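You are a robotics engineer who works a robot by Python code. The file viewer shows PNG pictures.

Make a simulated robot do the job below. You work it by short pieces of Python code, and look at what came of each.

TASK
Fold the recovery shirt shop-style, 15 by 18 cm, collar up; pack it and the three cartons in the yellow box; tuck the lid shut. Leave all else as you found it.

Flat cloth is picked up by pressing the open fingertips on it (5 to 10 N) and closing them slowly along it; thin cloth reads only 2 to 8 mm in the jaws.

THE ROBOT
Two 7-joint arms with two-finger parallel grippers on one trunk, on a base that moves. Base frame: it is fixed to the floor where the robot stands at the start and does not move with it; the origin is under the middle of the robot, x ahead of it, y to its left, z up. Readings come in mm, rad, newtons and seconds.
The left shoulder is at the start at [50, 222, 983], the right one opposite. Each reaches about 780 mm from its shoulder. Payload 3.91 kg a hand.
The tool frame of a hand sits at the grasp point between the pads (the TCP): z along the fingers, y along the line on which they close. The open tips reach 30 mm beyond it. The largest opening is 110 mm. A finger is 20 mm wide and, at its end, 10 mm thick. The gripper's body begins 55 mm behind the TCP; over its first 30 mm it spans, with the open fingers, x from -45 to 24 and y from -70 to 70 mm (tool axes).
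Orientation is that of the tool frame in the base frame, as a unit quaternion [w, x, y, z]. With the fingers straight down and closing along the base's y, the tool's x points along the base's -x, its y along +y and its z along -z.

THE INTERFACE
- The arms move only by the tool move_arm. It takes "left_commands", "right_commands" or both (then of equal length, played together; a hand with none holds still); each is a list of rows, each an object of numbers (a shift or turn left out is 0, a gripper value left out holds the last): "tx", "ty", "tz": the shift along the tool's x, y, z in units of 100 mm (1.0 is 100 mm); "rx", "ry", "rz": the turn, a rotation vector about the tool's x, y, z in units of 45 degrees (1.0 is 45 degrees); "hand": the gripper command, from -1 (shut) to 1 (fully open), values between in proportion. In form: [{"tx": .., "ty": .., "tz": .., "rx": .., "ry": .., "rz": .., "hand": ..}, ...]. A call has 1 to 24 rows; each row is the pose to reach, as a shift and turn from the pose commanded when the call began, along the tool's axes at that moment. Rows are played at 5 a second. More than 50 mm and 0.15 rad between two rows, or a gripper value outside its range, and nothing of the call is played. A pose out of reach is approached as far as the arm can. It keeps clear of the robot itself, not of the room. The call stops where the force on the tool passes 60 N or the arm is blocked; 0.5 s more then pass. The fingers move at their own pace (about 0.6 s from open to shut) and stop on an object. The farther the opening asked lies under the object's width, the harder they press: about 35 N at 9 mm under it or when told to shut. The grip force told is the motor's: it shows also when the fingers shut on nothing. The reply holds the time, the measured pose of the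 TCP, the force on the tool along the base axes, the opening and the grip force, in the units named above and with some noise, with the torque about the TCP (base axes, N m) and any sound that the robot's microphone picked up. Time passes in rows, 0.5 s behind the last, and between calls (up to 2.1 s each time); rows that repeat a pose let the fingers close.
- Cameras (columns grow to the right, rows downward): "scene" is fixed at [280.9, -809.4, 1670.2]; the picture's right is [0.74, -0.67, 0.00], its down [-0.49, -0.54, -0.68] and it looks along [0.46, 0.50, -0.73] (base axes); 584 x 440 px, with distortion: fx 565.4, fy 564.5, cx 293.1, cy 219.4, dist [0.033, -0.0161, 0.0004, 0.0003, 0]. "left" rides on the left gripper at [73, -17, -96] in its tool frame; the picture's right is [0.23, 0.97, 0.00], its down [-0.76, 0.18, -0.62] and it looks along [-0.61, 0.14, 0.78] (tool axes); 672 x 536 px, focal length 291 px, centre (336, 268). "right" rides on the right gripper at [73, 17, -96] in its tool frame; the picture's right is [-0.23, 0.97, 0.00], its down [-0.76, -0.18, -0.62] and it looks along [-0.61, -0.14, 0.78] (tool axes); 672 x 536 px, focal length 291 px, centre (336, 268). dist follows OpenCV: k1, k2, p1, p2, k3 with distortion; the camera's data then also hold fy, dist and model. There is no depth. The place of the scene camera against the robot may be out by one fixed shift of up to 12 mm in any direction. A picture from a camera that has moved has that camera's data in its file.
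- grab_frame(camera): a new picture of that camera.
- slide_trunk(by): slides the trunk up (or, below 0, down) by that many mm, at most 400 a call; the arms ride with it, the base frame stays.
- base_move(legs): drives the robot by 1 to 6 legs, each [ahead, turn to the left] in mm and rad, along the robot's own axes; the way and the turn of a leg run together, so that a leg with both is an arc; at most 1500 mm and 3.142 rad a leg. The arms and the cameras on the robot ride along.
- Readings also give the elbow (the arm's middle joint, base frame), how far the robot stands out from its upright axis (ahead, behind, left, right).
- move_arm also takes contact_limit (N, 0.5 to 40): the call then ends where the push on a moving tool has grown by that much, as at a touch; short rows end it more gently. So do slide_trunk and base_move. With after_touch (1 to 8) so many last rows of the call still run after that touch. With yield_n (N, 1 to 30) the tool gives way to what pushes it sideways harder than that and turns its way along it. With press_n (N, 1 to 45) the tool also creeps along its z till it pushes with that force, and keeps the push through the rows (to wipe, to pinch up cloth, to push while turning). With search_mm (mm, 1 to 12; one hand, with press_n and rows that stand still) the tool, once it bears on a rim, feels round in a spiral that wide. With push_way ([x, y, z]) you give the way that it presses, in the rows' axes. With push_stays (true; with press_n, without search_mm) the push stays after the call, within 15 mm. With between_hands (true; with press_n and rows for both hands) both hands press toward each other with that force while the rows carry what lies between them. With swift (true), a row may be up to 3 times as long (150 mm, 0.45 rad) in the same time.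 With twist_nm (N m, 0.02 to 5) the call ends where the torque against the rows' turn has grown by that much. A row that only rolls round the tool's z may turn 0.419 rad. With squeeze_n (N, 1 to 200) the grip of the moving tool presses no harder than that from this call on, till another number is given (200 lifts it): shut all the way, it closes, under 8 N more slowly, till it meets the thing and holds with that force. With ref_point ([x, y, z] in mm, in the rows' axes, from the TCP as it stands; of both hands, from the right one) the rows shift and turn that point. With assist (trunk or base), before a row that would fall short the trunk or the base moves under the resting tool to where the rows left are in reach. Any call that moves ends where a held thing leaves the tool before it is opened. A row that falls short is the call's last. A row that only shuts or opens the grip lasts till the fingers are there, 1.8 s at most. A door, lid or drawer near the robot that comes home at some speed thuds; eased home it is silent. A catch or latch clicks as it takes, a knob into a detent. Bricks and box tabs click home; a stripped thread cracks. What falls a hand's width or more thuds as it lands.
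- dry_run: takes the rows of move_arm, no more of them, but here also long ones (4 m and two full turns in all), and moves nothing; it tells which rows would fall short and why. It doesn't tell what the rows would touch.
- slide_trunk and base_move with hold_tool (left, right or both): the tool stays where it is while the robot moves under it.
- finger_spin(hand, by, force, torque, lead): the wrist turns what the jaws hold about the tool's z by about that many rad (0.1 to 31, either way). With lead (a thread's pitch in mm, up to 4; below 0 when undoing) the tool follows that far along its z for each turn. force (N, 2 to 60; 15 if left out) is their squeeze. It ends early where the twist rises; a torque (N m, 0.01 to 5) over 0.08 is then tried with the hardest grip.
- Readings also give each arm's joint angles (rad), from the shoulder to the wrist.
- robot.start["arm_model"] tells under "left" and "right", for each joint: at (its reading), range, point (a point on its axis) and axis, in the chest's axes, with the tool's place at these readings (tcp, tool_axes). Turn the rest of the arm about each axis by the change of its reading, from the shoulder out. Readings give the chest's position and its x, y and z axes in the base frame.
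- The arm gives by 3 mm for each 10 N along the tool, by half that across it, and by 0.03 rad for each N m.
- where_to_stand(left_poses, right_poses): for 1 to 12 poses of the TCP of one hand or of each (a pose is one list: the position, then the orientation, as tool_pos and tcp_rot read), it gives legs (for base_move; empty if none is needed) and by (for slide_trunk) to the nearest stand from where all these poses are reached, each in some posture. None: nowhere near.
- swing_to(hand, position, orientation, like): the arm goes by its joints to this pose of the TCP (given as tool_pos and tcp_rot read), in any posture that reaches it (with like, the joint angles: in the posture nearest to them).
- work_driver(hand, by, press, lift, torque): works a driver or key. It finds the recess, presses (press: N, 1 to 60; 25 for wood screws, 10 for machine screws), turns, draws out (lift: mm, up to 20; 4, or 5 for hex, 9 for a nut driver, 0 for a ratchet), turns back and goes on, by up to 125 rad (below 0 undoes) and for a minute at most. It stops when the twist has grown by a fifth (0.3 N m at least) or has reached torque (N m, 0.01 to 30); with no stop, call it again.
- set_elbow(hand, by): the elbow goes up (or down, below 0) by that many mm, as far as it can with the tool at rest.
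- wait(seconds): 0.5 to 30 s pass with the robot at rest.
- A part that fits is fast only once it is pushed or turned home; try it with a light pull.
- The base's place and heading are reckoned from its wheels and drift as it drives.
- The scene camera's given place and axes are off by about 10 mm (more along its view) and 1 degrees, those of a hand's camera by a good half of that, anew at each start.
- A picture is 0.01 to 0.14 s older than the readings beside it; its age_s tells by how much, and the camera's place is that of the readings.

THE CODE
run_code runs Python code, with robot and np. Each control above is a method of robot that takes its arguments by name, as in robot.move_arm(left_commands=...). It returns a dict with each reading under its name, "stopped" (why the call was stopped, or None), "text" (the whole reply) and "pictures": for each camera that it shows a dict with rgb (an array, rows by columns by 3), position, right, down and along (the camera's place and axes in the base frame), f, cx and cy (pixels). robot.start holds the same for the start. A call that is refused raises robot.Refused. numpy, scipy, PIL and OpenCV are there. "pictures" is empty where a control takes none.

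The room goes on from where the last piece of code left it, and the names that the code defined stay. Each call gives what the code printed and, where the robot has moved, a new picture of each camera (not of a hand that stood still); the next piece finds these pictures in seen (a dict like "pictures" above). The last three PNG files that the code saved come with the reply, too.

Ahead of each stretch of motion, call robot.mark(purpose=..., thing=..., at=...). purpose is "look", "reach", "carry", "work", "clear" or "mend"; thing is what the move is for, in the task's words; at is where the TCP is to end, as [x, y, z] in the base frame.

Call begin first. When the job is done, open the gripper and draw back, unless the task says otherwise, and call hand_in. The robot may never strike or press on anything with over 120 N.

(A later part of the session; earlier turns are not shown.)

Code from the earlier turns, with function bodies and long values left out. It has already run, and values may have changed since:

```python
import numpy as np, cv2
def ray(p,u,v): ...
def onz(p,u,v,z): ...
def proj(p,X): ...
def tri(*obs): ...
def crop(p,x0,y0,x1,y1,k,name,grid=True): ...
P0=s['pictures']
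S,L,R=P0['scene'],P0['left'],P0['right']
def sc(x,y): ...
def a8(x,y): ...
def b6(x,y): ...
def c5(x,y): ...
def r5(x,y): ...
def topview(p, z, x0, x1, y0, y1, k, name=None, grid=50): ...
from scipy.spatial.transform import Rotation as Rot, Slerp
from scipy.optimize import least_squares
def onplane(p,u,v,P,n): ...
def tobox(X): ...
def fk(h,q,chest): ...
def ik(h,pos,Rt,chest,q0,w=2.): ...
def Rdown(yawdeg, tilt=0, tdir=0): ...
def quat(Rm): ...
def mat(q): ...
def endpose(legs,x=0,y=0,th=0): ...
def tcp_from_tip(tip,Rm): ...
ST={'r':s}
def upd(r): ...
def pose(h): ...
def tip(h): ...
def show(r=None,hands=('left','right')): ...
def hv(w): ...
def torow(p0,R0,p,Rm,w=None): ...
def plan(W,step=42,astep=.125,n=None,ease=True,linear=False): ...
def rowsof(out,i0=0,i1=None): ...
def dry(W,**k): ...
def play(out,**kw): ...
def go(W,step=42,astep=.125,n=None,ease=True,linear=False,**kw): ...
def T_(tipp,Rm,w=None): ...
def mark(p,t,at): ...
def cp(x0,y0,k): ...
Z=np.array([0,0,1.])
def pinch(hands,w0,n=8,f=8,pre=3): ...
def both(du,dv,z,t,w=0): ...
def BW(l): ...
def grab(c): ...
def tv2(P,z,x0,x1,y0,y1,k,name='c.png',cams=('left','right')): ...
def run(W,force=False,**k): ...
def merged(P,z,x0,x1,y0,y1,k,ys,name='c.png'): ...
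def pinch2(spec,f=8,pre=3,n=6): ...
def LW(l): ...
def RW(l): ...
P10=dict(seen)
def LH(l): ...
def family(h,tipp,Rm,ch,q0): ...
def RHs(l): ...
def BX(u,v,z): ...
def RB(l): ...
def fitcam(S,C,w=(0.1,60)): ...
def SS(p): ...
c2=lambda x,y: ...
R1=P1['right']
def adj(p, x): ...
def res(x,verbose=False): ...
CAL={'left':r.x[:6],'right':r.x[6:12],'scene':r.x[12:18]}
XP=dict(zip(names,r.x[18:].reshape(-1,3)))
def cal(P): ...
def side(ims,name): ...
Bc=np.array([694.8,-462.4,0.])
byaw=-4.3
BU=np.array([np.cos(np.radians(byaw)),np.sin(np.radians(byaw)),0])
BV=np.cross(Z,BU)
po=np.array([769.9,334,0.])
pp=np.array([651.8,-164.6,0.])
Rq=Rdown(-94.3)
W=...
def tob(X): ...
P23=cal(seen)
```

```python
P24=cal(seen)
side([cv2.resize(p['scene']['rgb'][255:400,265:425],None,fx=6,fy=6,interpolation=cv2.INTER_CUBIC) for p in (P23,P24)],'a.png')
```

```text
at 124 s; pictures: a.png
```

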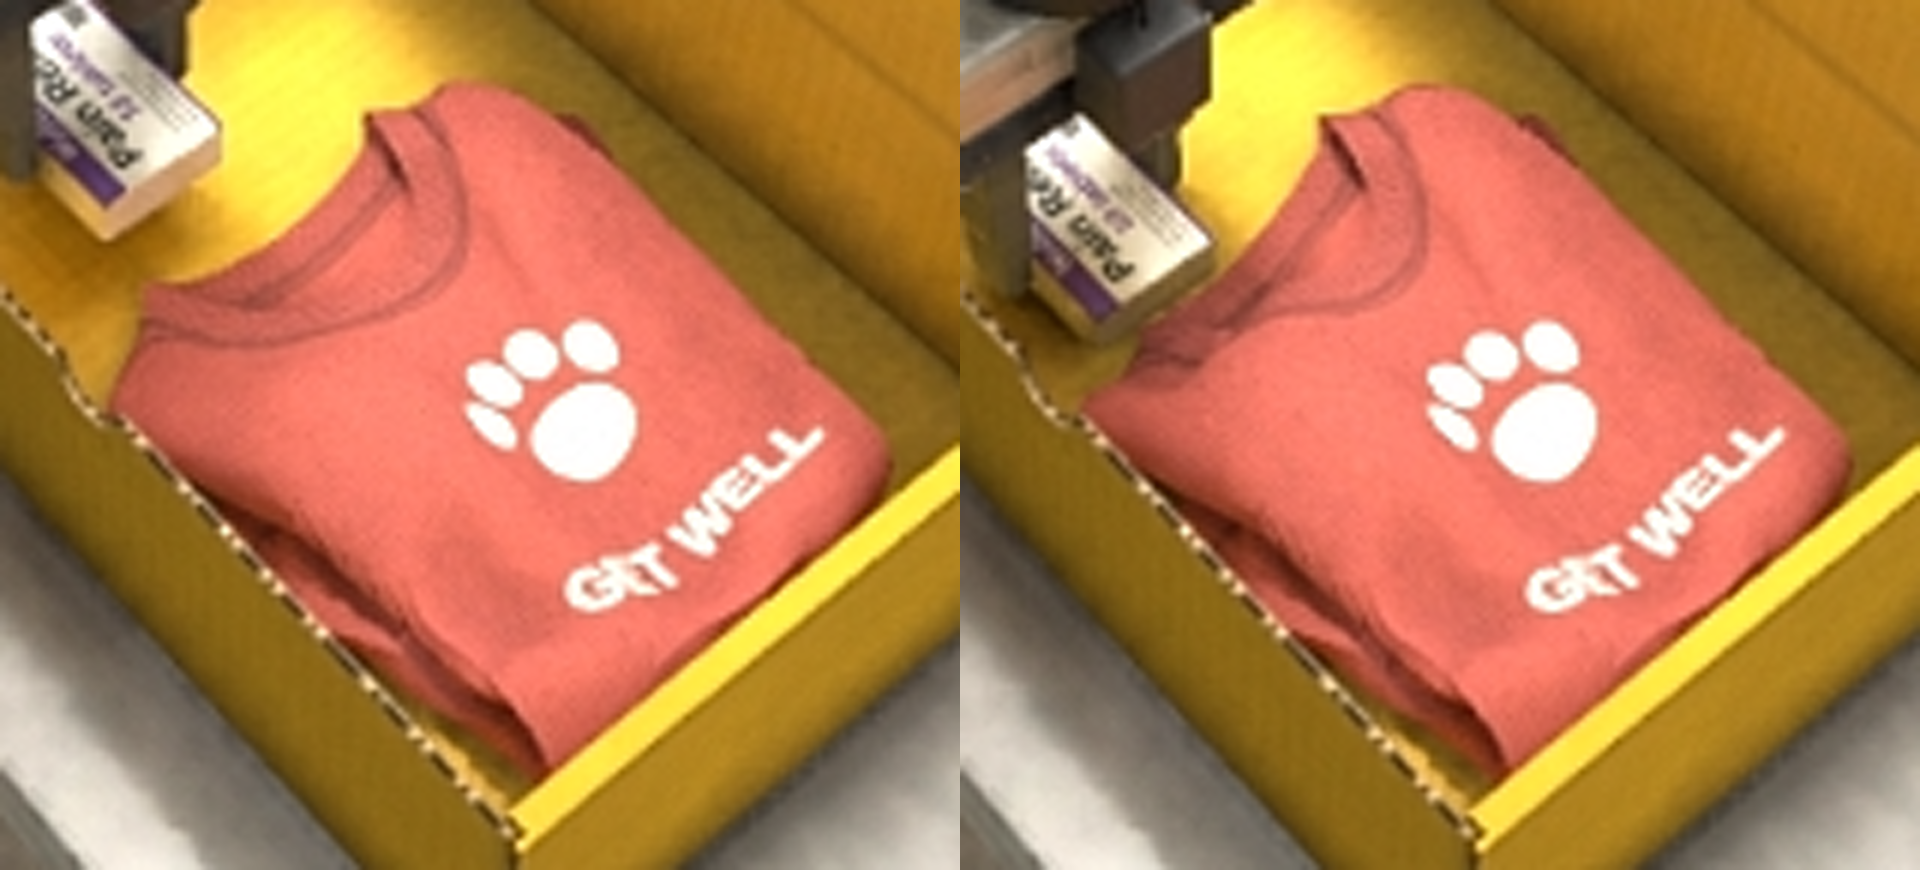

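```python
mark('clear','pain relief carton',[690,-290,1060])
go({'right':[T_(BX(-38,86,848.3),Rq,56)]},n=1,ease=False)
W={'right':[T_(BX(-38,86,900),Rq,56),T_(BX(-35,95,970),Rdown(-88),60),T_([680,-320,1030],Rdown(-60),70)]}
run(W)
```

```text
rows 9 every row is in reach
t 127.5 stopped None base [340.6, 101.0, -0.012] chest z 1180.7
left tcp [713.8, 159.8, 1061.7] tip [ 713.9  159.8 1031.7] z [ 0. -0. -1.] F [0.1, 0.8, -0.1] open 49.6 grip 12.7 elbow [651.5, 439.0, 1284.9] q [1.983, 0.475, -1.782, 1.944, -1.237, 1.428, -1.799]
right tcp [681.6, -318.3, 1059.8] tip [ 681.3 -318.5 1029.8] z [-0.01 -0.01 -1.  ] F [0.3, -1.2, 0.5] open 70.4 grip 0.0 elbow [415.5, -415.8, 1187.4] q [1.796, 1.529, -1.564, 1.96, -1.471, 1.791, -1.674]
>> right joints allow a turn about the tool's z of: [4.538, -1.222]
at 128 s; pictures: scene, right
```

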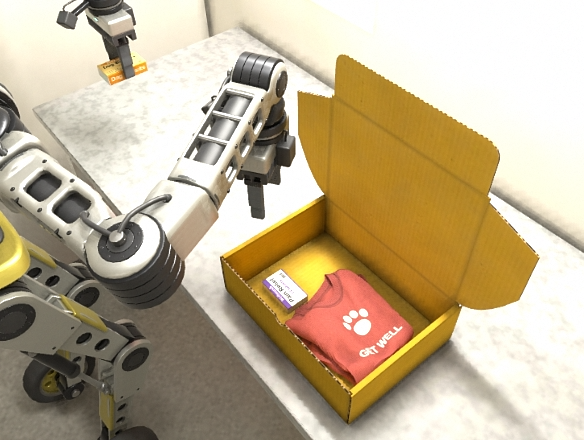

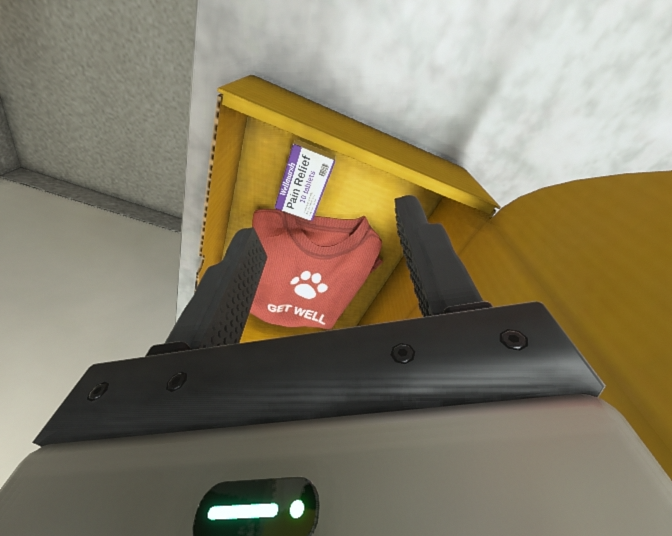

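```python
P25=cal(seen);S0=adj(S,CAL['scene'])
crop(S,285,45,365,215,9,'a.png');crop(S,430,125,550,325,8,'b.png')
```

```text
at 128 s; pictures: a.png, b.png
```

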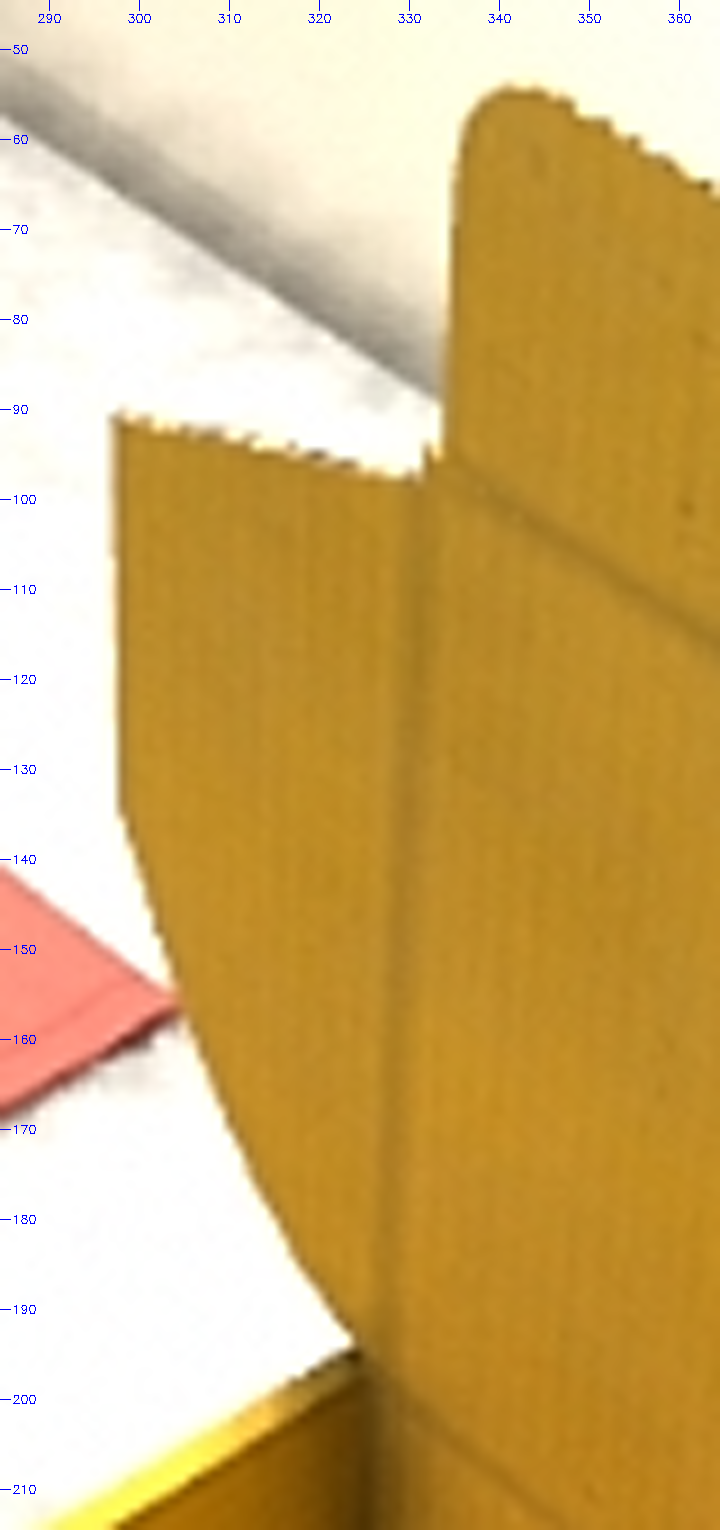

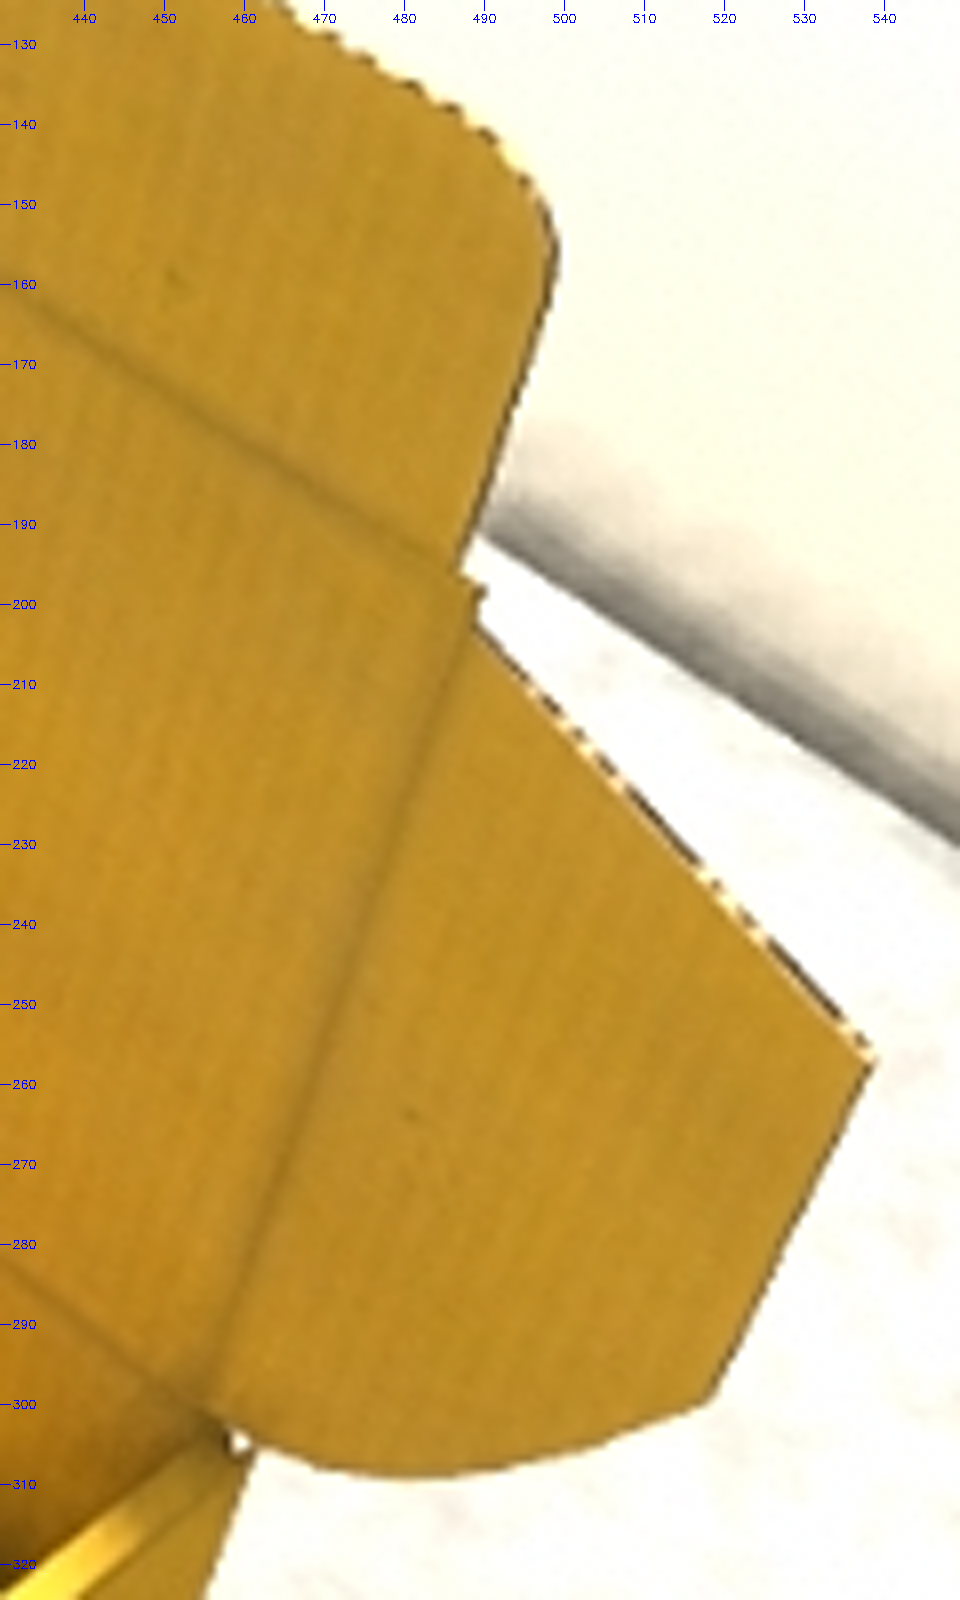

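```python
a=cp(285,45,9);b=cp(430,125,8)
PT={'L hinge':a(378,1385),'L top':a(428,448),'L flap top':a(112,415),'L flap low':a(120,805),'L curve':a(260,1195),'L tuck side':a(456,180),'L tuck top':a(600,125),'tuck crease L':a(447,460),
'R hinge':b(212,1412),'R top':b(484,592),'R flap top':b(876,1060),'R flap low':b(712,1402),'R curve':b(420,1478),'R tuck side':b(553,285),'R tuck top':b(420,95),'tuck crease R':b(458,568)}
for lean in (0,1.5,-1.5):
    n=BU*np.cos(np.radians(lean))-Z*np.sin(np.radians(lean));print('lean back',lean)
    for k,v in PT.items(): print('  ',k,tob(onplane(S0,*v,BX(113.5,0,933),n)))
print('flap low by R1',tri((S0,*PT['L flap low']),(adj(R1,CAL['right']),246.5,280.5)),tob(tri((S0,*PT['L flap low']),(adj(R1,CAL['right']),246.5,280.5))[0]))
```

```text
lean back 0
   L hinge [113.5 149.7 933. ]
   L top [ 113.5  147.  1162. ]
   L flap top [ 113.5  232.9 1123.9]
   L flap low [ 113.5  231.7 1033.1]
   L curve [113.5 187.4 959.1]
   L tuck side [ 113.5  143.2 1215.7]
   L tuck top [ 113.5  111.2 1240.6]
   tuck crease L [ 113.5  142.2 1162.1]
   R hinge [ 113.5 -151.4  940.4]
   R top [ 113.5 -149.9 1163.1]
   R flap top [ 113.5 -233.5 1126.2]
   R flap low [ 113.5 -233.7 1035.5]
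   R curve [ 113.5 -193.3  966.3]
   R tuck side [ 113.5 -144.6 1223.2]
   R tuck top [ 113.5 -115.3 1240.9]
   tuck crease R [ 113.5 -144.6 1164.3]
lean back 1.5
   L hinge [113.5 149.7 933. ]
   L top [ 119.3  153.3 1156.1]
   L flap top [ 118.4  238.9 1118.6]
   L flap low [ 116.   234.8 1029.9]
   L curve [114.2 188.2 958.2]
   L tuck side [ 120.7  150.9 1209.2]
   L tuck top [ 121.4  119.1 1233.8]
   tuck crease L [ 119.3  148.4 1156.2]
   R hinge [ 113.7 -151.3  940.1]
   R top [ 119.4 -147.1 1157.2]
   R flap top [ 118.4 -232.  1120.9]
   R flap low [ 116.1 -232.9 1032.3]
   R curve [ 114.3 -193.   965.1]
   R tuck side [ 120.9 -141.  1216.6]
   R tuck top [ 121.4 -111.  1234.1]
   tuck crease R [ 119.4 -141.7 1158.4]
lean back -1.5
   L hinge [113.5 149.7 933. ]
   L top [ 107.3  140.5 1168.2]
   L flap top [ 108.4  226.5 1129.5]
   L flap low [ 110.8  228.3 1036.6]
   L curve [112.8 186.6 960.1]
   L tuck side [ 105.9  135.2 1222.6]
   L tuck top [ 105.3  103.  1247.6]
   tuck crease L [ 107.3  135.7 1168.4]
   R hinge [ 113.3 -151.5  940.7]
   R top [ 107.3 -152.9 1169.3]
   R flap top [ 108.3 -235.2 1131.8]
   R flap low [ 110.7 -234.6 1039.1]
   R curve [ 112.6 -193.7  967.5]
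   R tuck side [ 105.7 -148.4 1230.1]
   R tuck top [ 105.3 -119.8 1247.9]
   tuck crease R [ 107.3 -147.6 1170.6]
flap low by R1 (array([ 826.6, -239.2, 1032.7]), [0.6, 0.6]) [ 114.7  232.5 1032.7]
at 128 s; pictures: none, as the robot has not moved
```

```python
R25=P25['right'];crop(R25,0,60,240,300,4,'a.png')
print('walls',[onz(R25,*v,0).round(0) for v in [(20,166),(180,218),(8,100)]],[onz(P0['right'],*v,0).round(0) for v in [(20,0),(170,270)]],onz(P10['left'],543,239,0),onz(P10['left'],560,218,0))
def endf(legs,x,y,th):
    for d,a in legs:
        if abs(a)<1e-6: x+=d*np.cos(th);y+=d*np.sin(th)
        else:
            r=d/a;x+=r*(np.sin(th+a)-np.sin(th));y-=r*(np.cos(th+a)-np.cos(th));th+=a
    return np.array([x,y,th])
b0=ST['r']['robot x, y, heading'];tgt=np.r_[BX(-415,0,0)[:2],np.radians(byaw)]
mk=lambda x:[[-130,-.4],[0,x[0]],[x[1],0],[70,x[2]]]
r=least_squares(lambda x:(endf(mk(x),*b0)-tgt)*[1,1,300],[-1.05,500,1.4]);legs=mk(r.x);print(legs,tgt)
for i in range(1,5): print(endf(legs[:i],*b0).round(2))
```

```text
walls [array([ -460., -1021.,     0.]), array([  159., -1073.,     0.]), array([-417., -762.,    0.])] [array([    2., -1016.,     0.]), array([  962., -1164.,     0.])] [-304.65277859  684.86565699    0.        ] [-313.63896674  573.49136804    0.        ]
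[[-130, -0.4], [0, np.float64(-1.1158114666301253)], [np.float64(513.9527048758356), 0], [70, np.float64(1.452762308794369)]] [ 2.80968170e+02 -4.31283828e+02 -7.50491578e-02]
[214.36 128.17  -0.41]
[214.36 128.17  -1.53]
[ 236.44 -385.31   -1.53]
[ 2.8097e+02 -4.3128e+02 -8.0000e-02]
at 128 s; pictures: a.png
```

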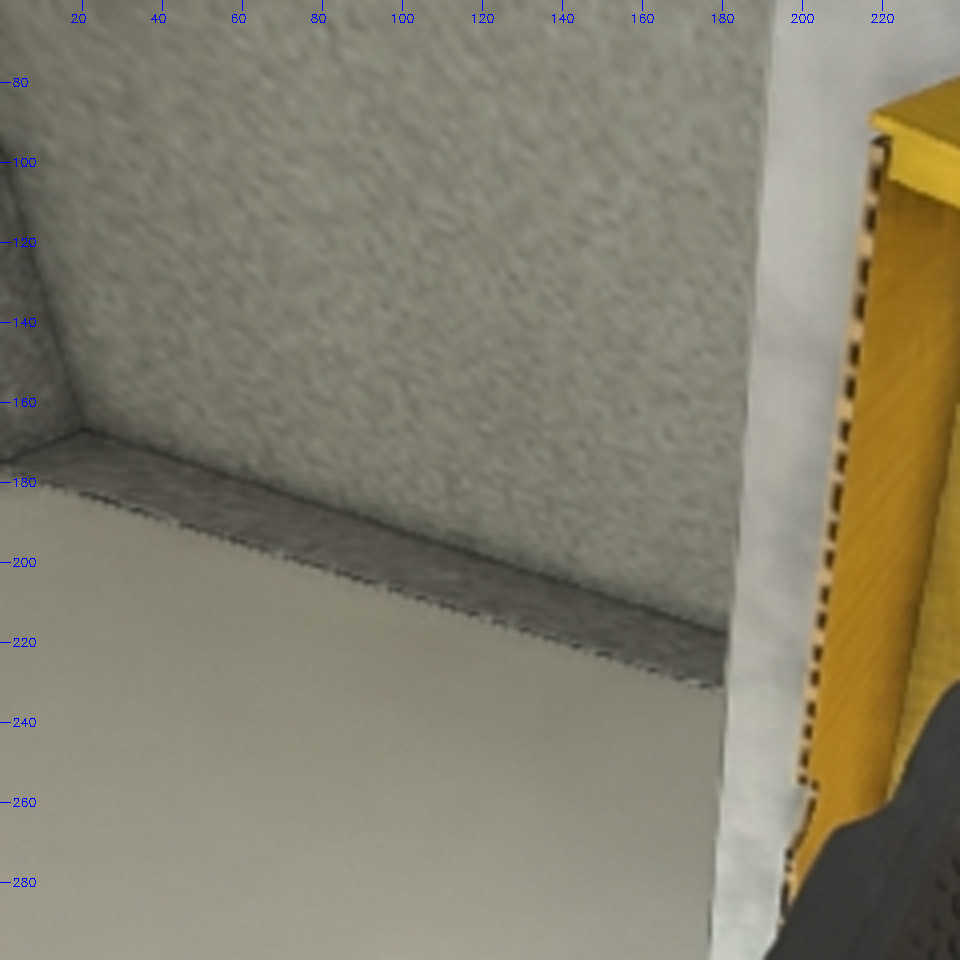

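```python
mark('reach','dressing carton',[665,-785,878])
run({'right':[T_([705,-150,1040],Rdown(-58),70)]})
e=np.array(ST['r']['right_elbow'])[:2]-np.array(b0[:2]);print(np.linalg.norm(e),np.degrees(np.arctan2(e[1],e[0])))
if np.linalg.norm(e)<525:
    upd(robot.base_move(legs=[[float(a),float(b)] for a,b in legs]));show()
```

```text
rows 6 every row is in reach
t 129.1 stopped None base [340.6, 101.0, -0.012] chest z 1180.9
left tcp [713.7, 159.9, 1061.7] tip [ 713.8  159.9 1031.7] z [ 0. -0. -1.] F [0.2, 0.0, -0.8] open 49.6 grip 12.8 elbow [652.2, 438.3, 1284.5] q [1.983, 0.473, -1.782, 1.944, -1.237, 1.428, -1.799]
right tcp [704.2, -149.1, 1069.2] tip [ 704.2 -149.  1039.2] z [ 0.  0. -1.] F [0.4, -0.2, -0.7] open 70.4 grip 0.0 elbow [530.6, -376.8, 1225.9] q [1.873, 1.11, -1.632, 2.105, -1.346, 1.679, -1.126]
>> right joints allow a turn about the tool's z of: [4.189, -1.745]
514.1914429470798 -68.31446481044605
t 139.7 stopped None base [293.8, -430.9, -0.067] chest z 1179.8
left tcp [664.1, -393.6, 1061.3] tip [ 664.2 -393.6 1031.3] z [ 0. -0. -1.] F [0.3, 0.3, -1.4] open 49.6 grip 13.1 elbow [617.8, -110.2, 1283.7] q [1.981, 0.475, -1.78, 1.946, -1.239, 1.428, -1.798]
right tcp [638.6, -704.3, 1069.9] tip [ 638.7 -704.1 1039.9] z [ 0.    0.01 -1.  ] F [0.8, 0.3, -0.7] open 70.4 grip 0.1 elbow [452.1, -920.6, 1221.2] q [1.869, 1.114, -1.628, 2.103, -1.349, 1.679, -1.14]
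at 140 s; pictures: scene, right, left
```

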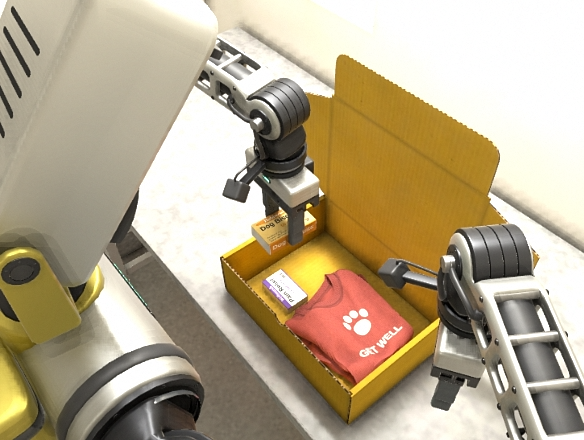

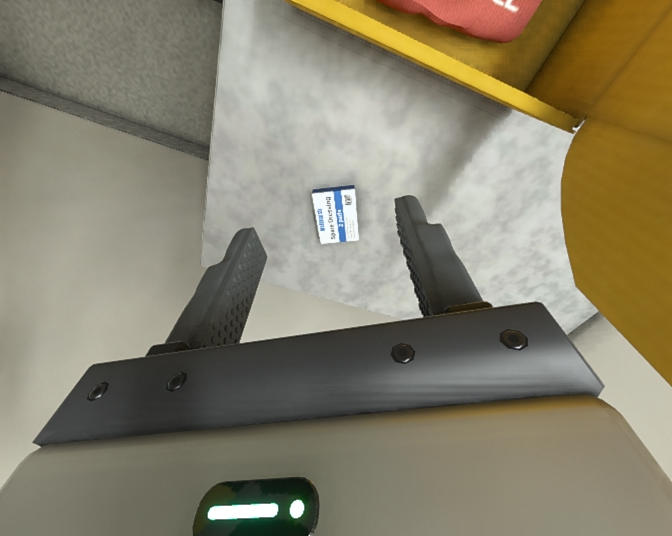

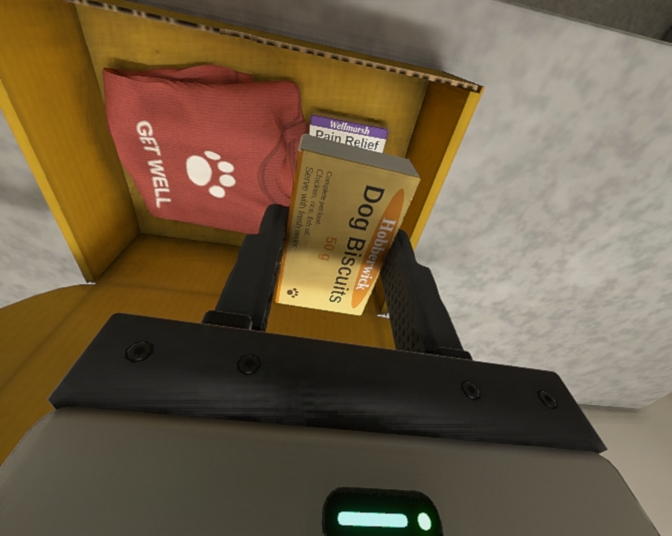

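```python
P26=cal(seen);L26,R26=P26['left'],P26['right']
crop(L26,0,0,500,330,3.6,'a.png');crop(R26,280,0,620,260,5,'b.png')
```

```text
at 140 s; pictures: a.png, b.png
```

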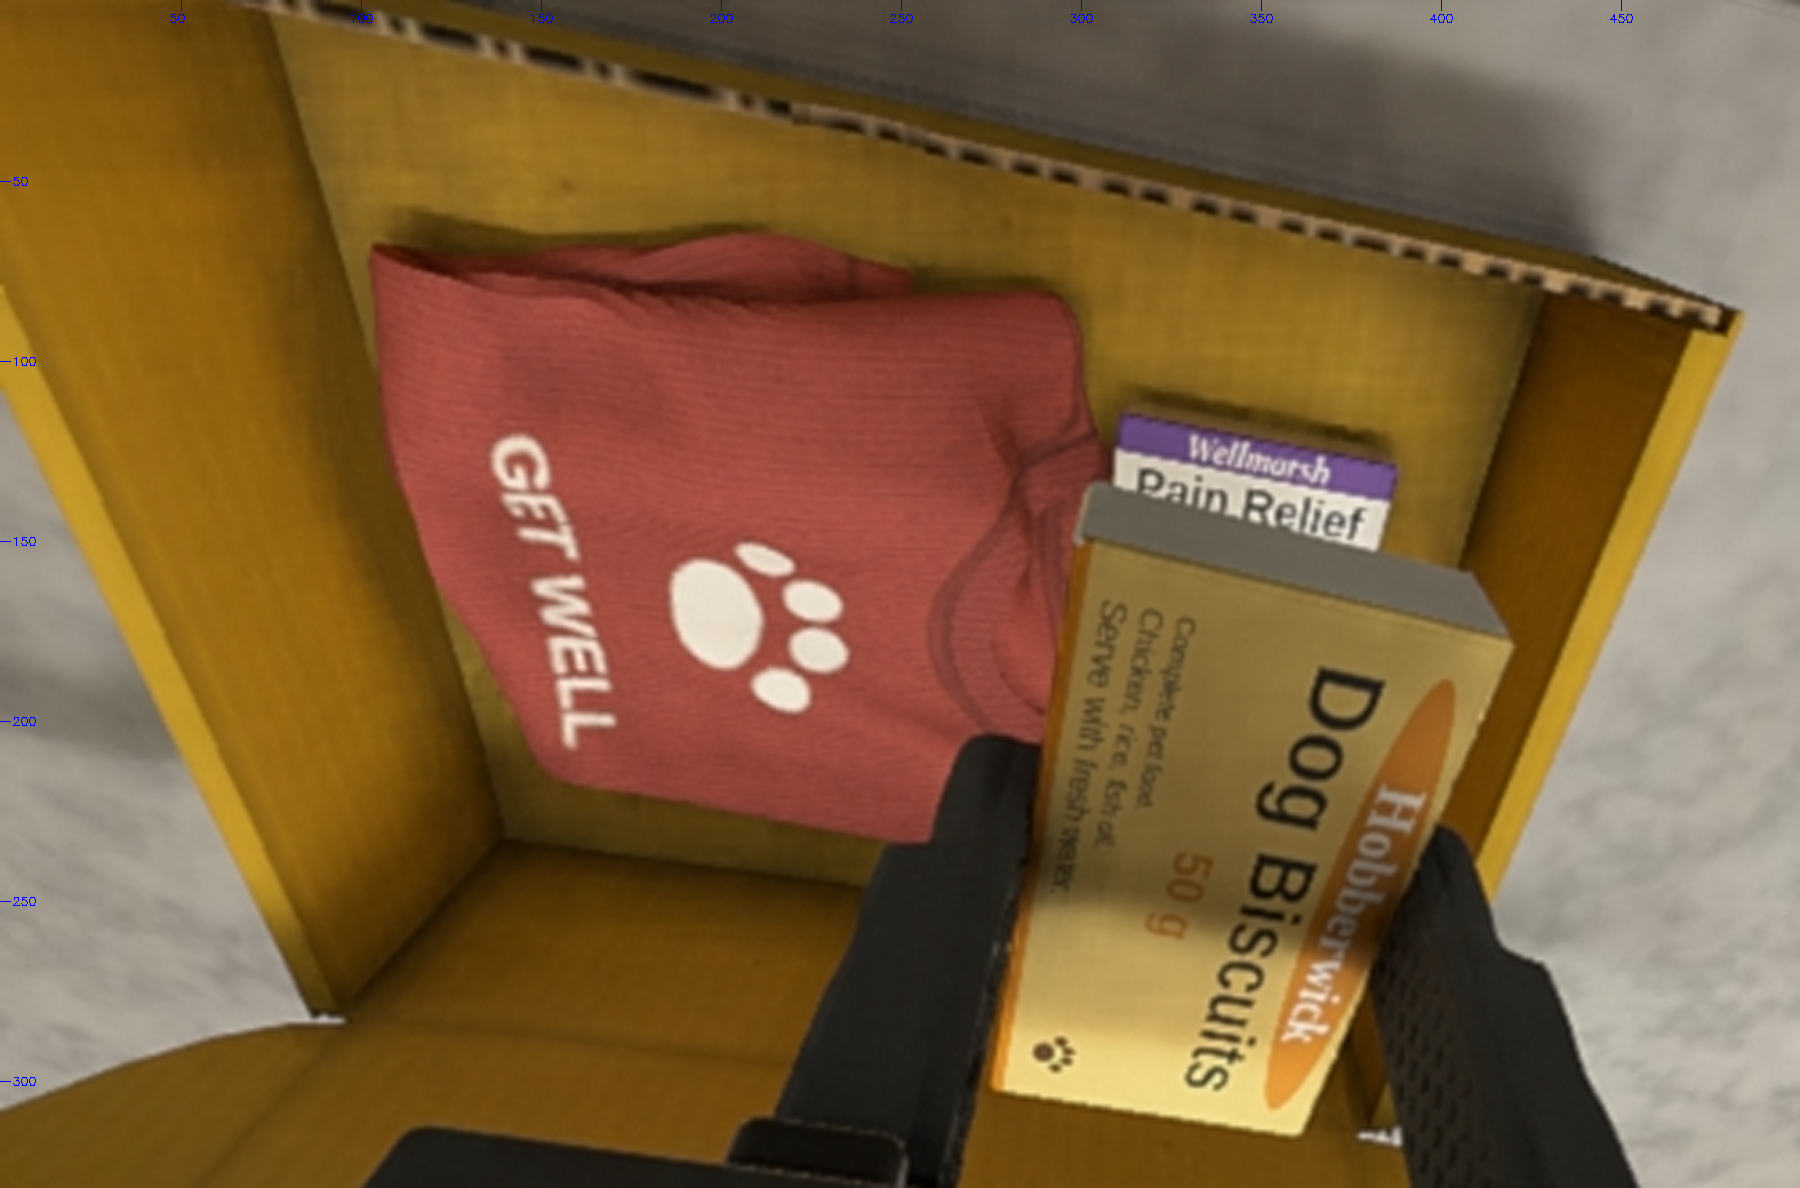

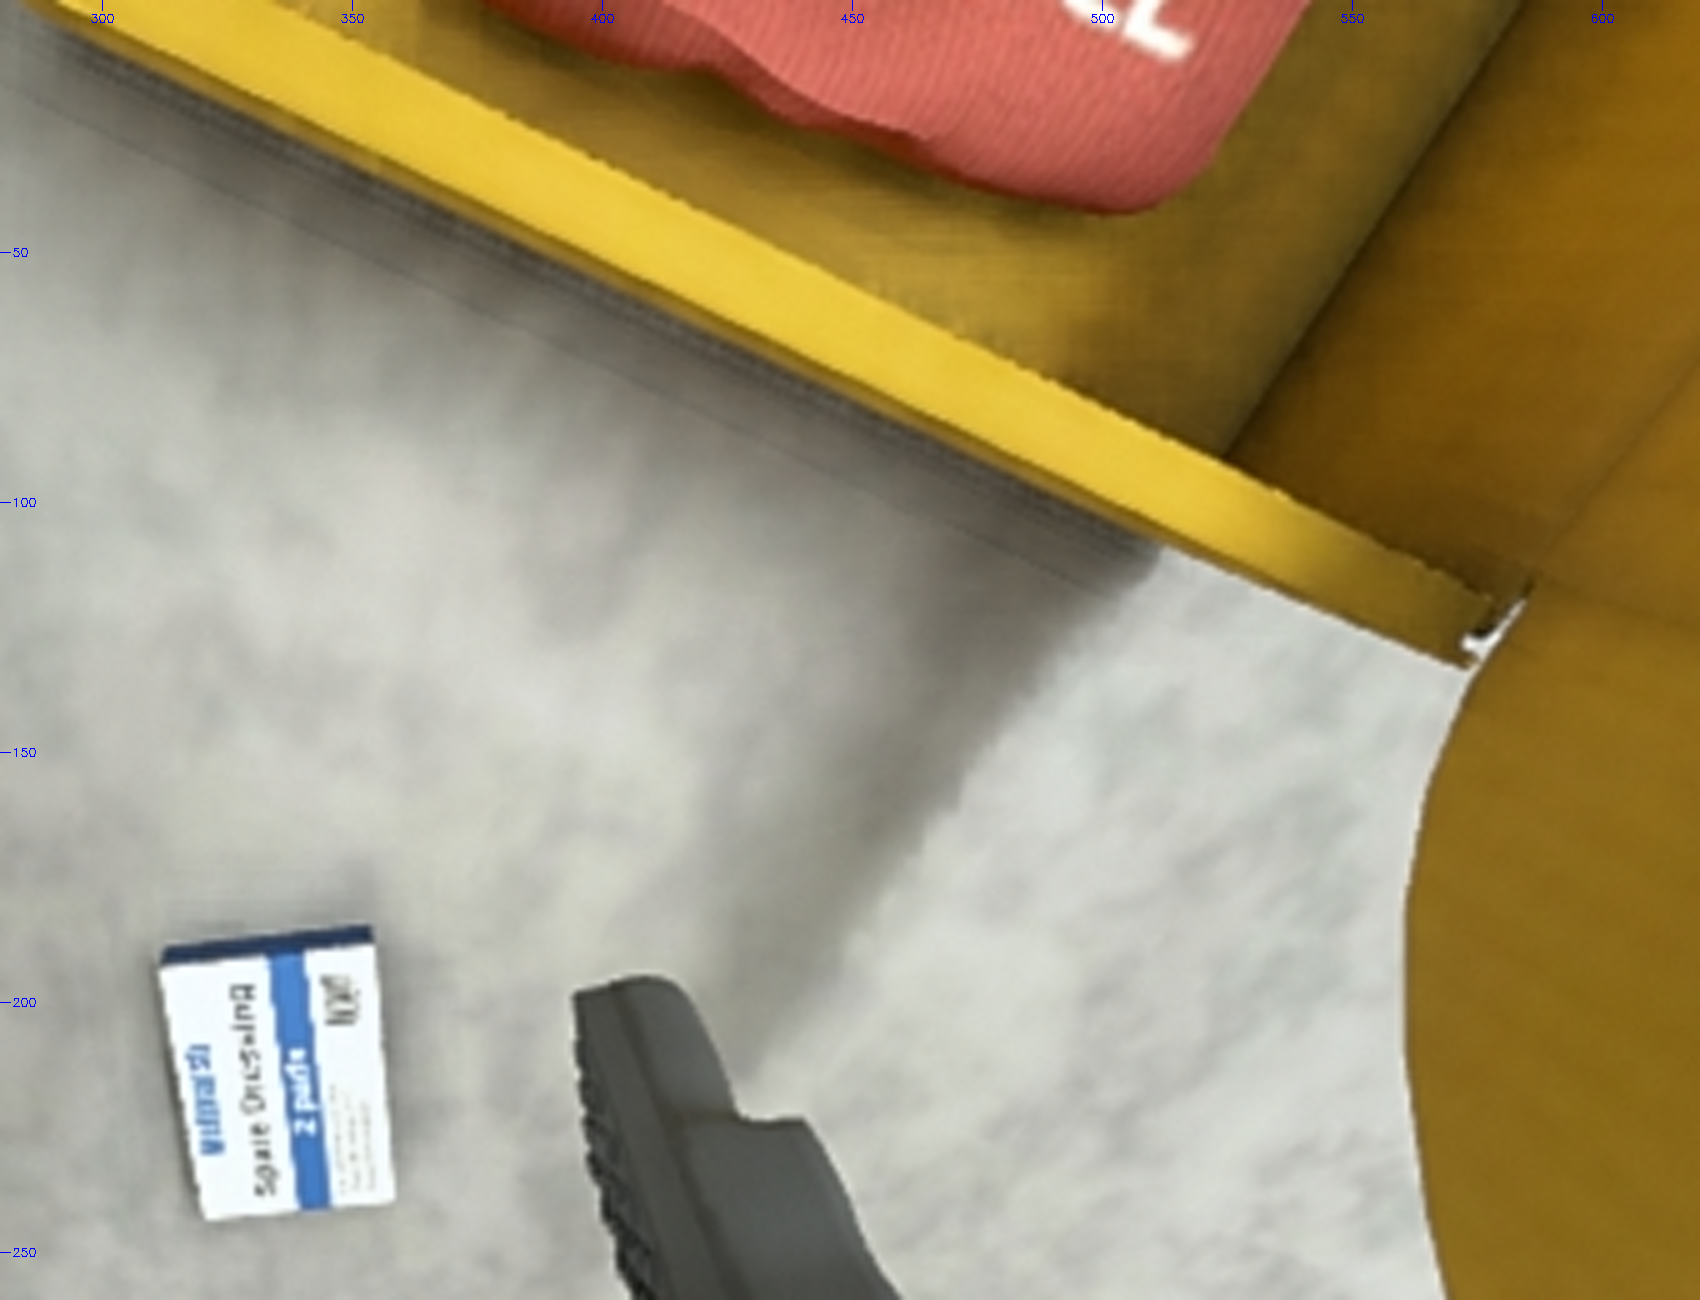

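```python
a=cp(0,0,3.6);b=cp(280,0,5)
print({k:tob(XP[k]).tolist() for k in ('FLtop','FRtop','BLbot','BRfloor','BLfloor','FLbot')})
obs=[(L26,a(1746,312),(-115.5,160.5,933)),(L26,a(502,838),(113,-149.5,843.5)),(L26,a(308,1016),(116,-160.5,933)),(R26,b(1468,668),(116,-160.5,933)),(R26,b(1160,548),(116,-160.5,841)),(L26,a(1592,258),(-115.5,160.5,841))]
def Bf(x,Pt): c,s_=np.cos(x[2]),np.sin(x[2]);return np.array([x[0]+c*Pt[0]-s_*Pt[1],x[1]+s_*Pt[0]+c*Pt[1],Pt[2]])
r=least_squares(lambda x:np.concatenate([proj(p,Bf(x,Pt))[0]-np.array(uv) for p,uv,Pt in obs]),[Bc[0],Bc[1],np.radians(byaw)],x_scale=[1,1,.005]);print(r.x[:2],np.degrees(r.x[2]),r.fun.round(1))
Bold=(Bc.copy(),byaw);Bc=np.r_[r.x[:2],0];byaw=np.degrees(r.x[2]);BU=np.array([np.cos(r.x[2]),np.sin(r.x[2]),0]);BV=np.cross(Z,BU)
Rz=Rot.from_euler('z',byaw-Bold[1],degrees=True).as_matrix()
SCN={k:v for k,v in S0.items() if k!='rgb'};SCN['position']=Rz@(S0['position']-Bold[0])+Bc
for k in('right','down','along'): SCN[k]=Rz@S0[k]
def cal(P): return {c:(dict(SCN,rgb=p['rgb']) if c=='scene' else adj(p,CAL[c])) for c,p in P.items()}
for z in (857,861): 
    bc=np.array([onz(R26,*b(*v),z) for v in [(160,967),(375,943),(396,1201),(205,1220)]]);print(bc.round(0),bc.mean(0),np.linalg.norm(np.diff(np.vstack([bc,bc[:1]]),axis=0),axis=1).round(1))
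print('blue foot',onz(R26,*b(163,947),841),onz(R26,*b(372,926),841))
P26=cal(seen)
print('L',tob(tri((L26,*a(572,745)),(R26,*b(1180,55)))[0]),'nose',[tob(onz(R26,*b(*v),858)).tolist() for v in [(480,0),(660,70),(830,125),(1140,210),(1215,160)]])
print('near edge',[tob(onz(L26,*a(*v),z)).tolist() for v,z in [((372,245),852),((760,234),847),((910,268),846),((1050,293),850),((930,843),860)]],'purple',tob(onz(L26,*a(1120,413),859.5)),tob(onz(L26,*a(1397,465),859.5)))
```

```text
{'FLtop': [-114.9, 160.4, 932.9], 'FRtop': [-115.1, -160.5, 933.8], 'BLbot': [115.0, 161.9, 841.2], 'BRfloor': [112.8, -150.2, 844.0], 'BLfloor': [111.9, 149.6, 844.1], 'FLbot': [-114.3, 160.0, 840.9]}
[ 706.64665169 -467.17400446] -4.765186735675075 [-1.1  0.4  0.9  0.5  0.3 -0.7 -1.9 -0.5  1.9  0.3  0.9 -0.5]
[[ 631. -770.  857.]
 [ 676. -752.  857.]
 [ 702. -816.  857.]
 [ 657. -834.  857.]] [ 666.51069148 -793.02494274  857.        ] [49.1 69.3 49.2 69.4]
[[ 631. -768.  861.]
 [ 676. -750.  861.]
 [ 701. -814.  861.]
 [ 656. -832.  861.]] [ 665.94529709 -790.93107805  861.        ] [48.5 68.4 48.6 68.5]
blue foot [ 630.92114693 -772.05668572  841.        ] [ 677.29274663 -754.12804887  841.        ]
L [  54.3 -105.1  869. ] nose [[-50.0, -135.1, 858.0], [-19.1, -132.8, 858.0], [10.6, -129.4, 858.0], [66.1, -121.0, 858.0], [73.3, -111.4, 858.0]]
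near edge [[-66.1, -134.5, 852.0], [-84.0, -44.6, 847.0], [-83.2, -9.0, 846.0], [-84.6, 26.1, 850.0], [78.0, 0.1, 860.0]] purple [-62.8  46.9 859.5] [-63.2 121.  859.5]
at 140 s; pictures: none, as the robot has not moved
```

```python
def boxview(p,z,u0=-125,u1=125,v0=-165,v1=165,k=3,grid=25):
    q=dict(p);Rb=np.array([BU,BV,Z])
    q['position']=Rb@(p['position']-Bc)
    for kk in('right','down','along'): q[kk]=Rb@p[kk]
    return topview(q,z,u0,u1,v0,v1,k,grid=grid)
side([boxview(L26,848,k=2.8),boxview(P26['scene'],855,k=2.8)],'c.png')
crop(P26['scene'],260,250,430,400,8,'a.png')
crop(P25['right'],235,185,400,345,8,'b.png')
```

```text
at 140 s; pictures: c.png, a.png, b.png
```

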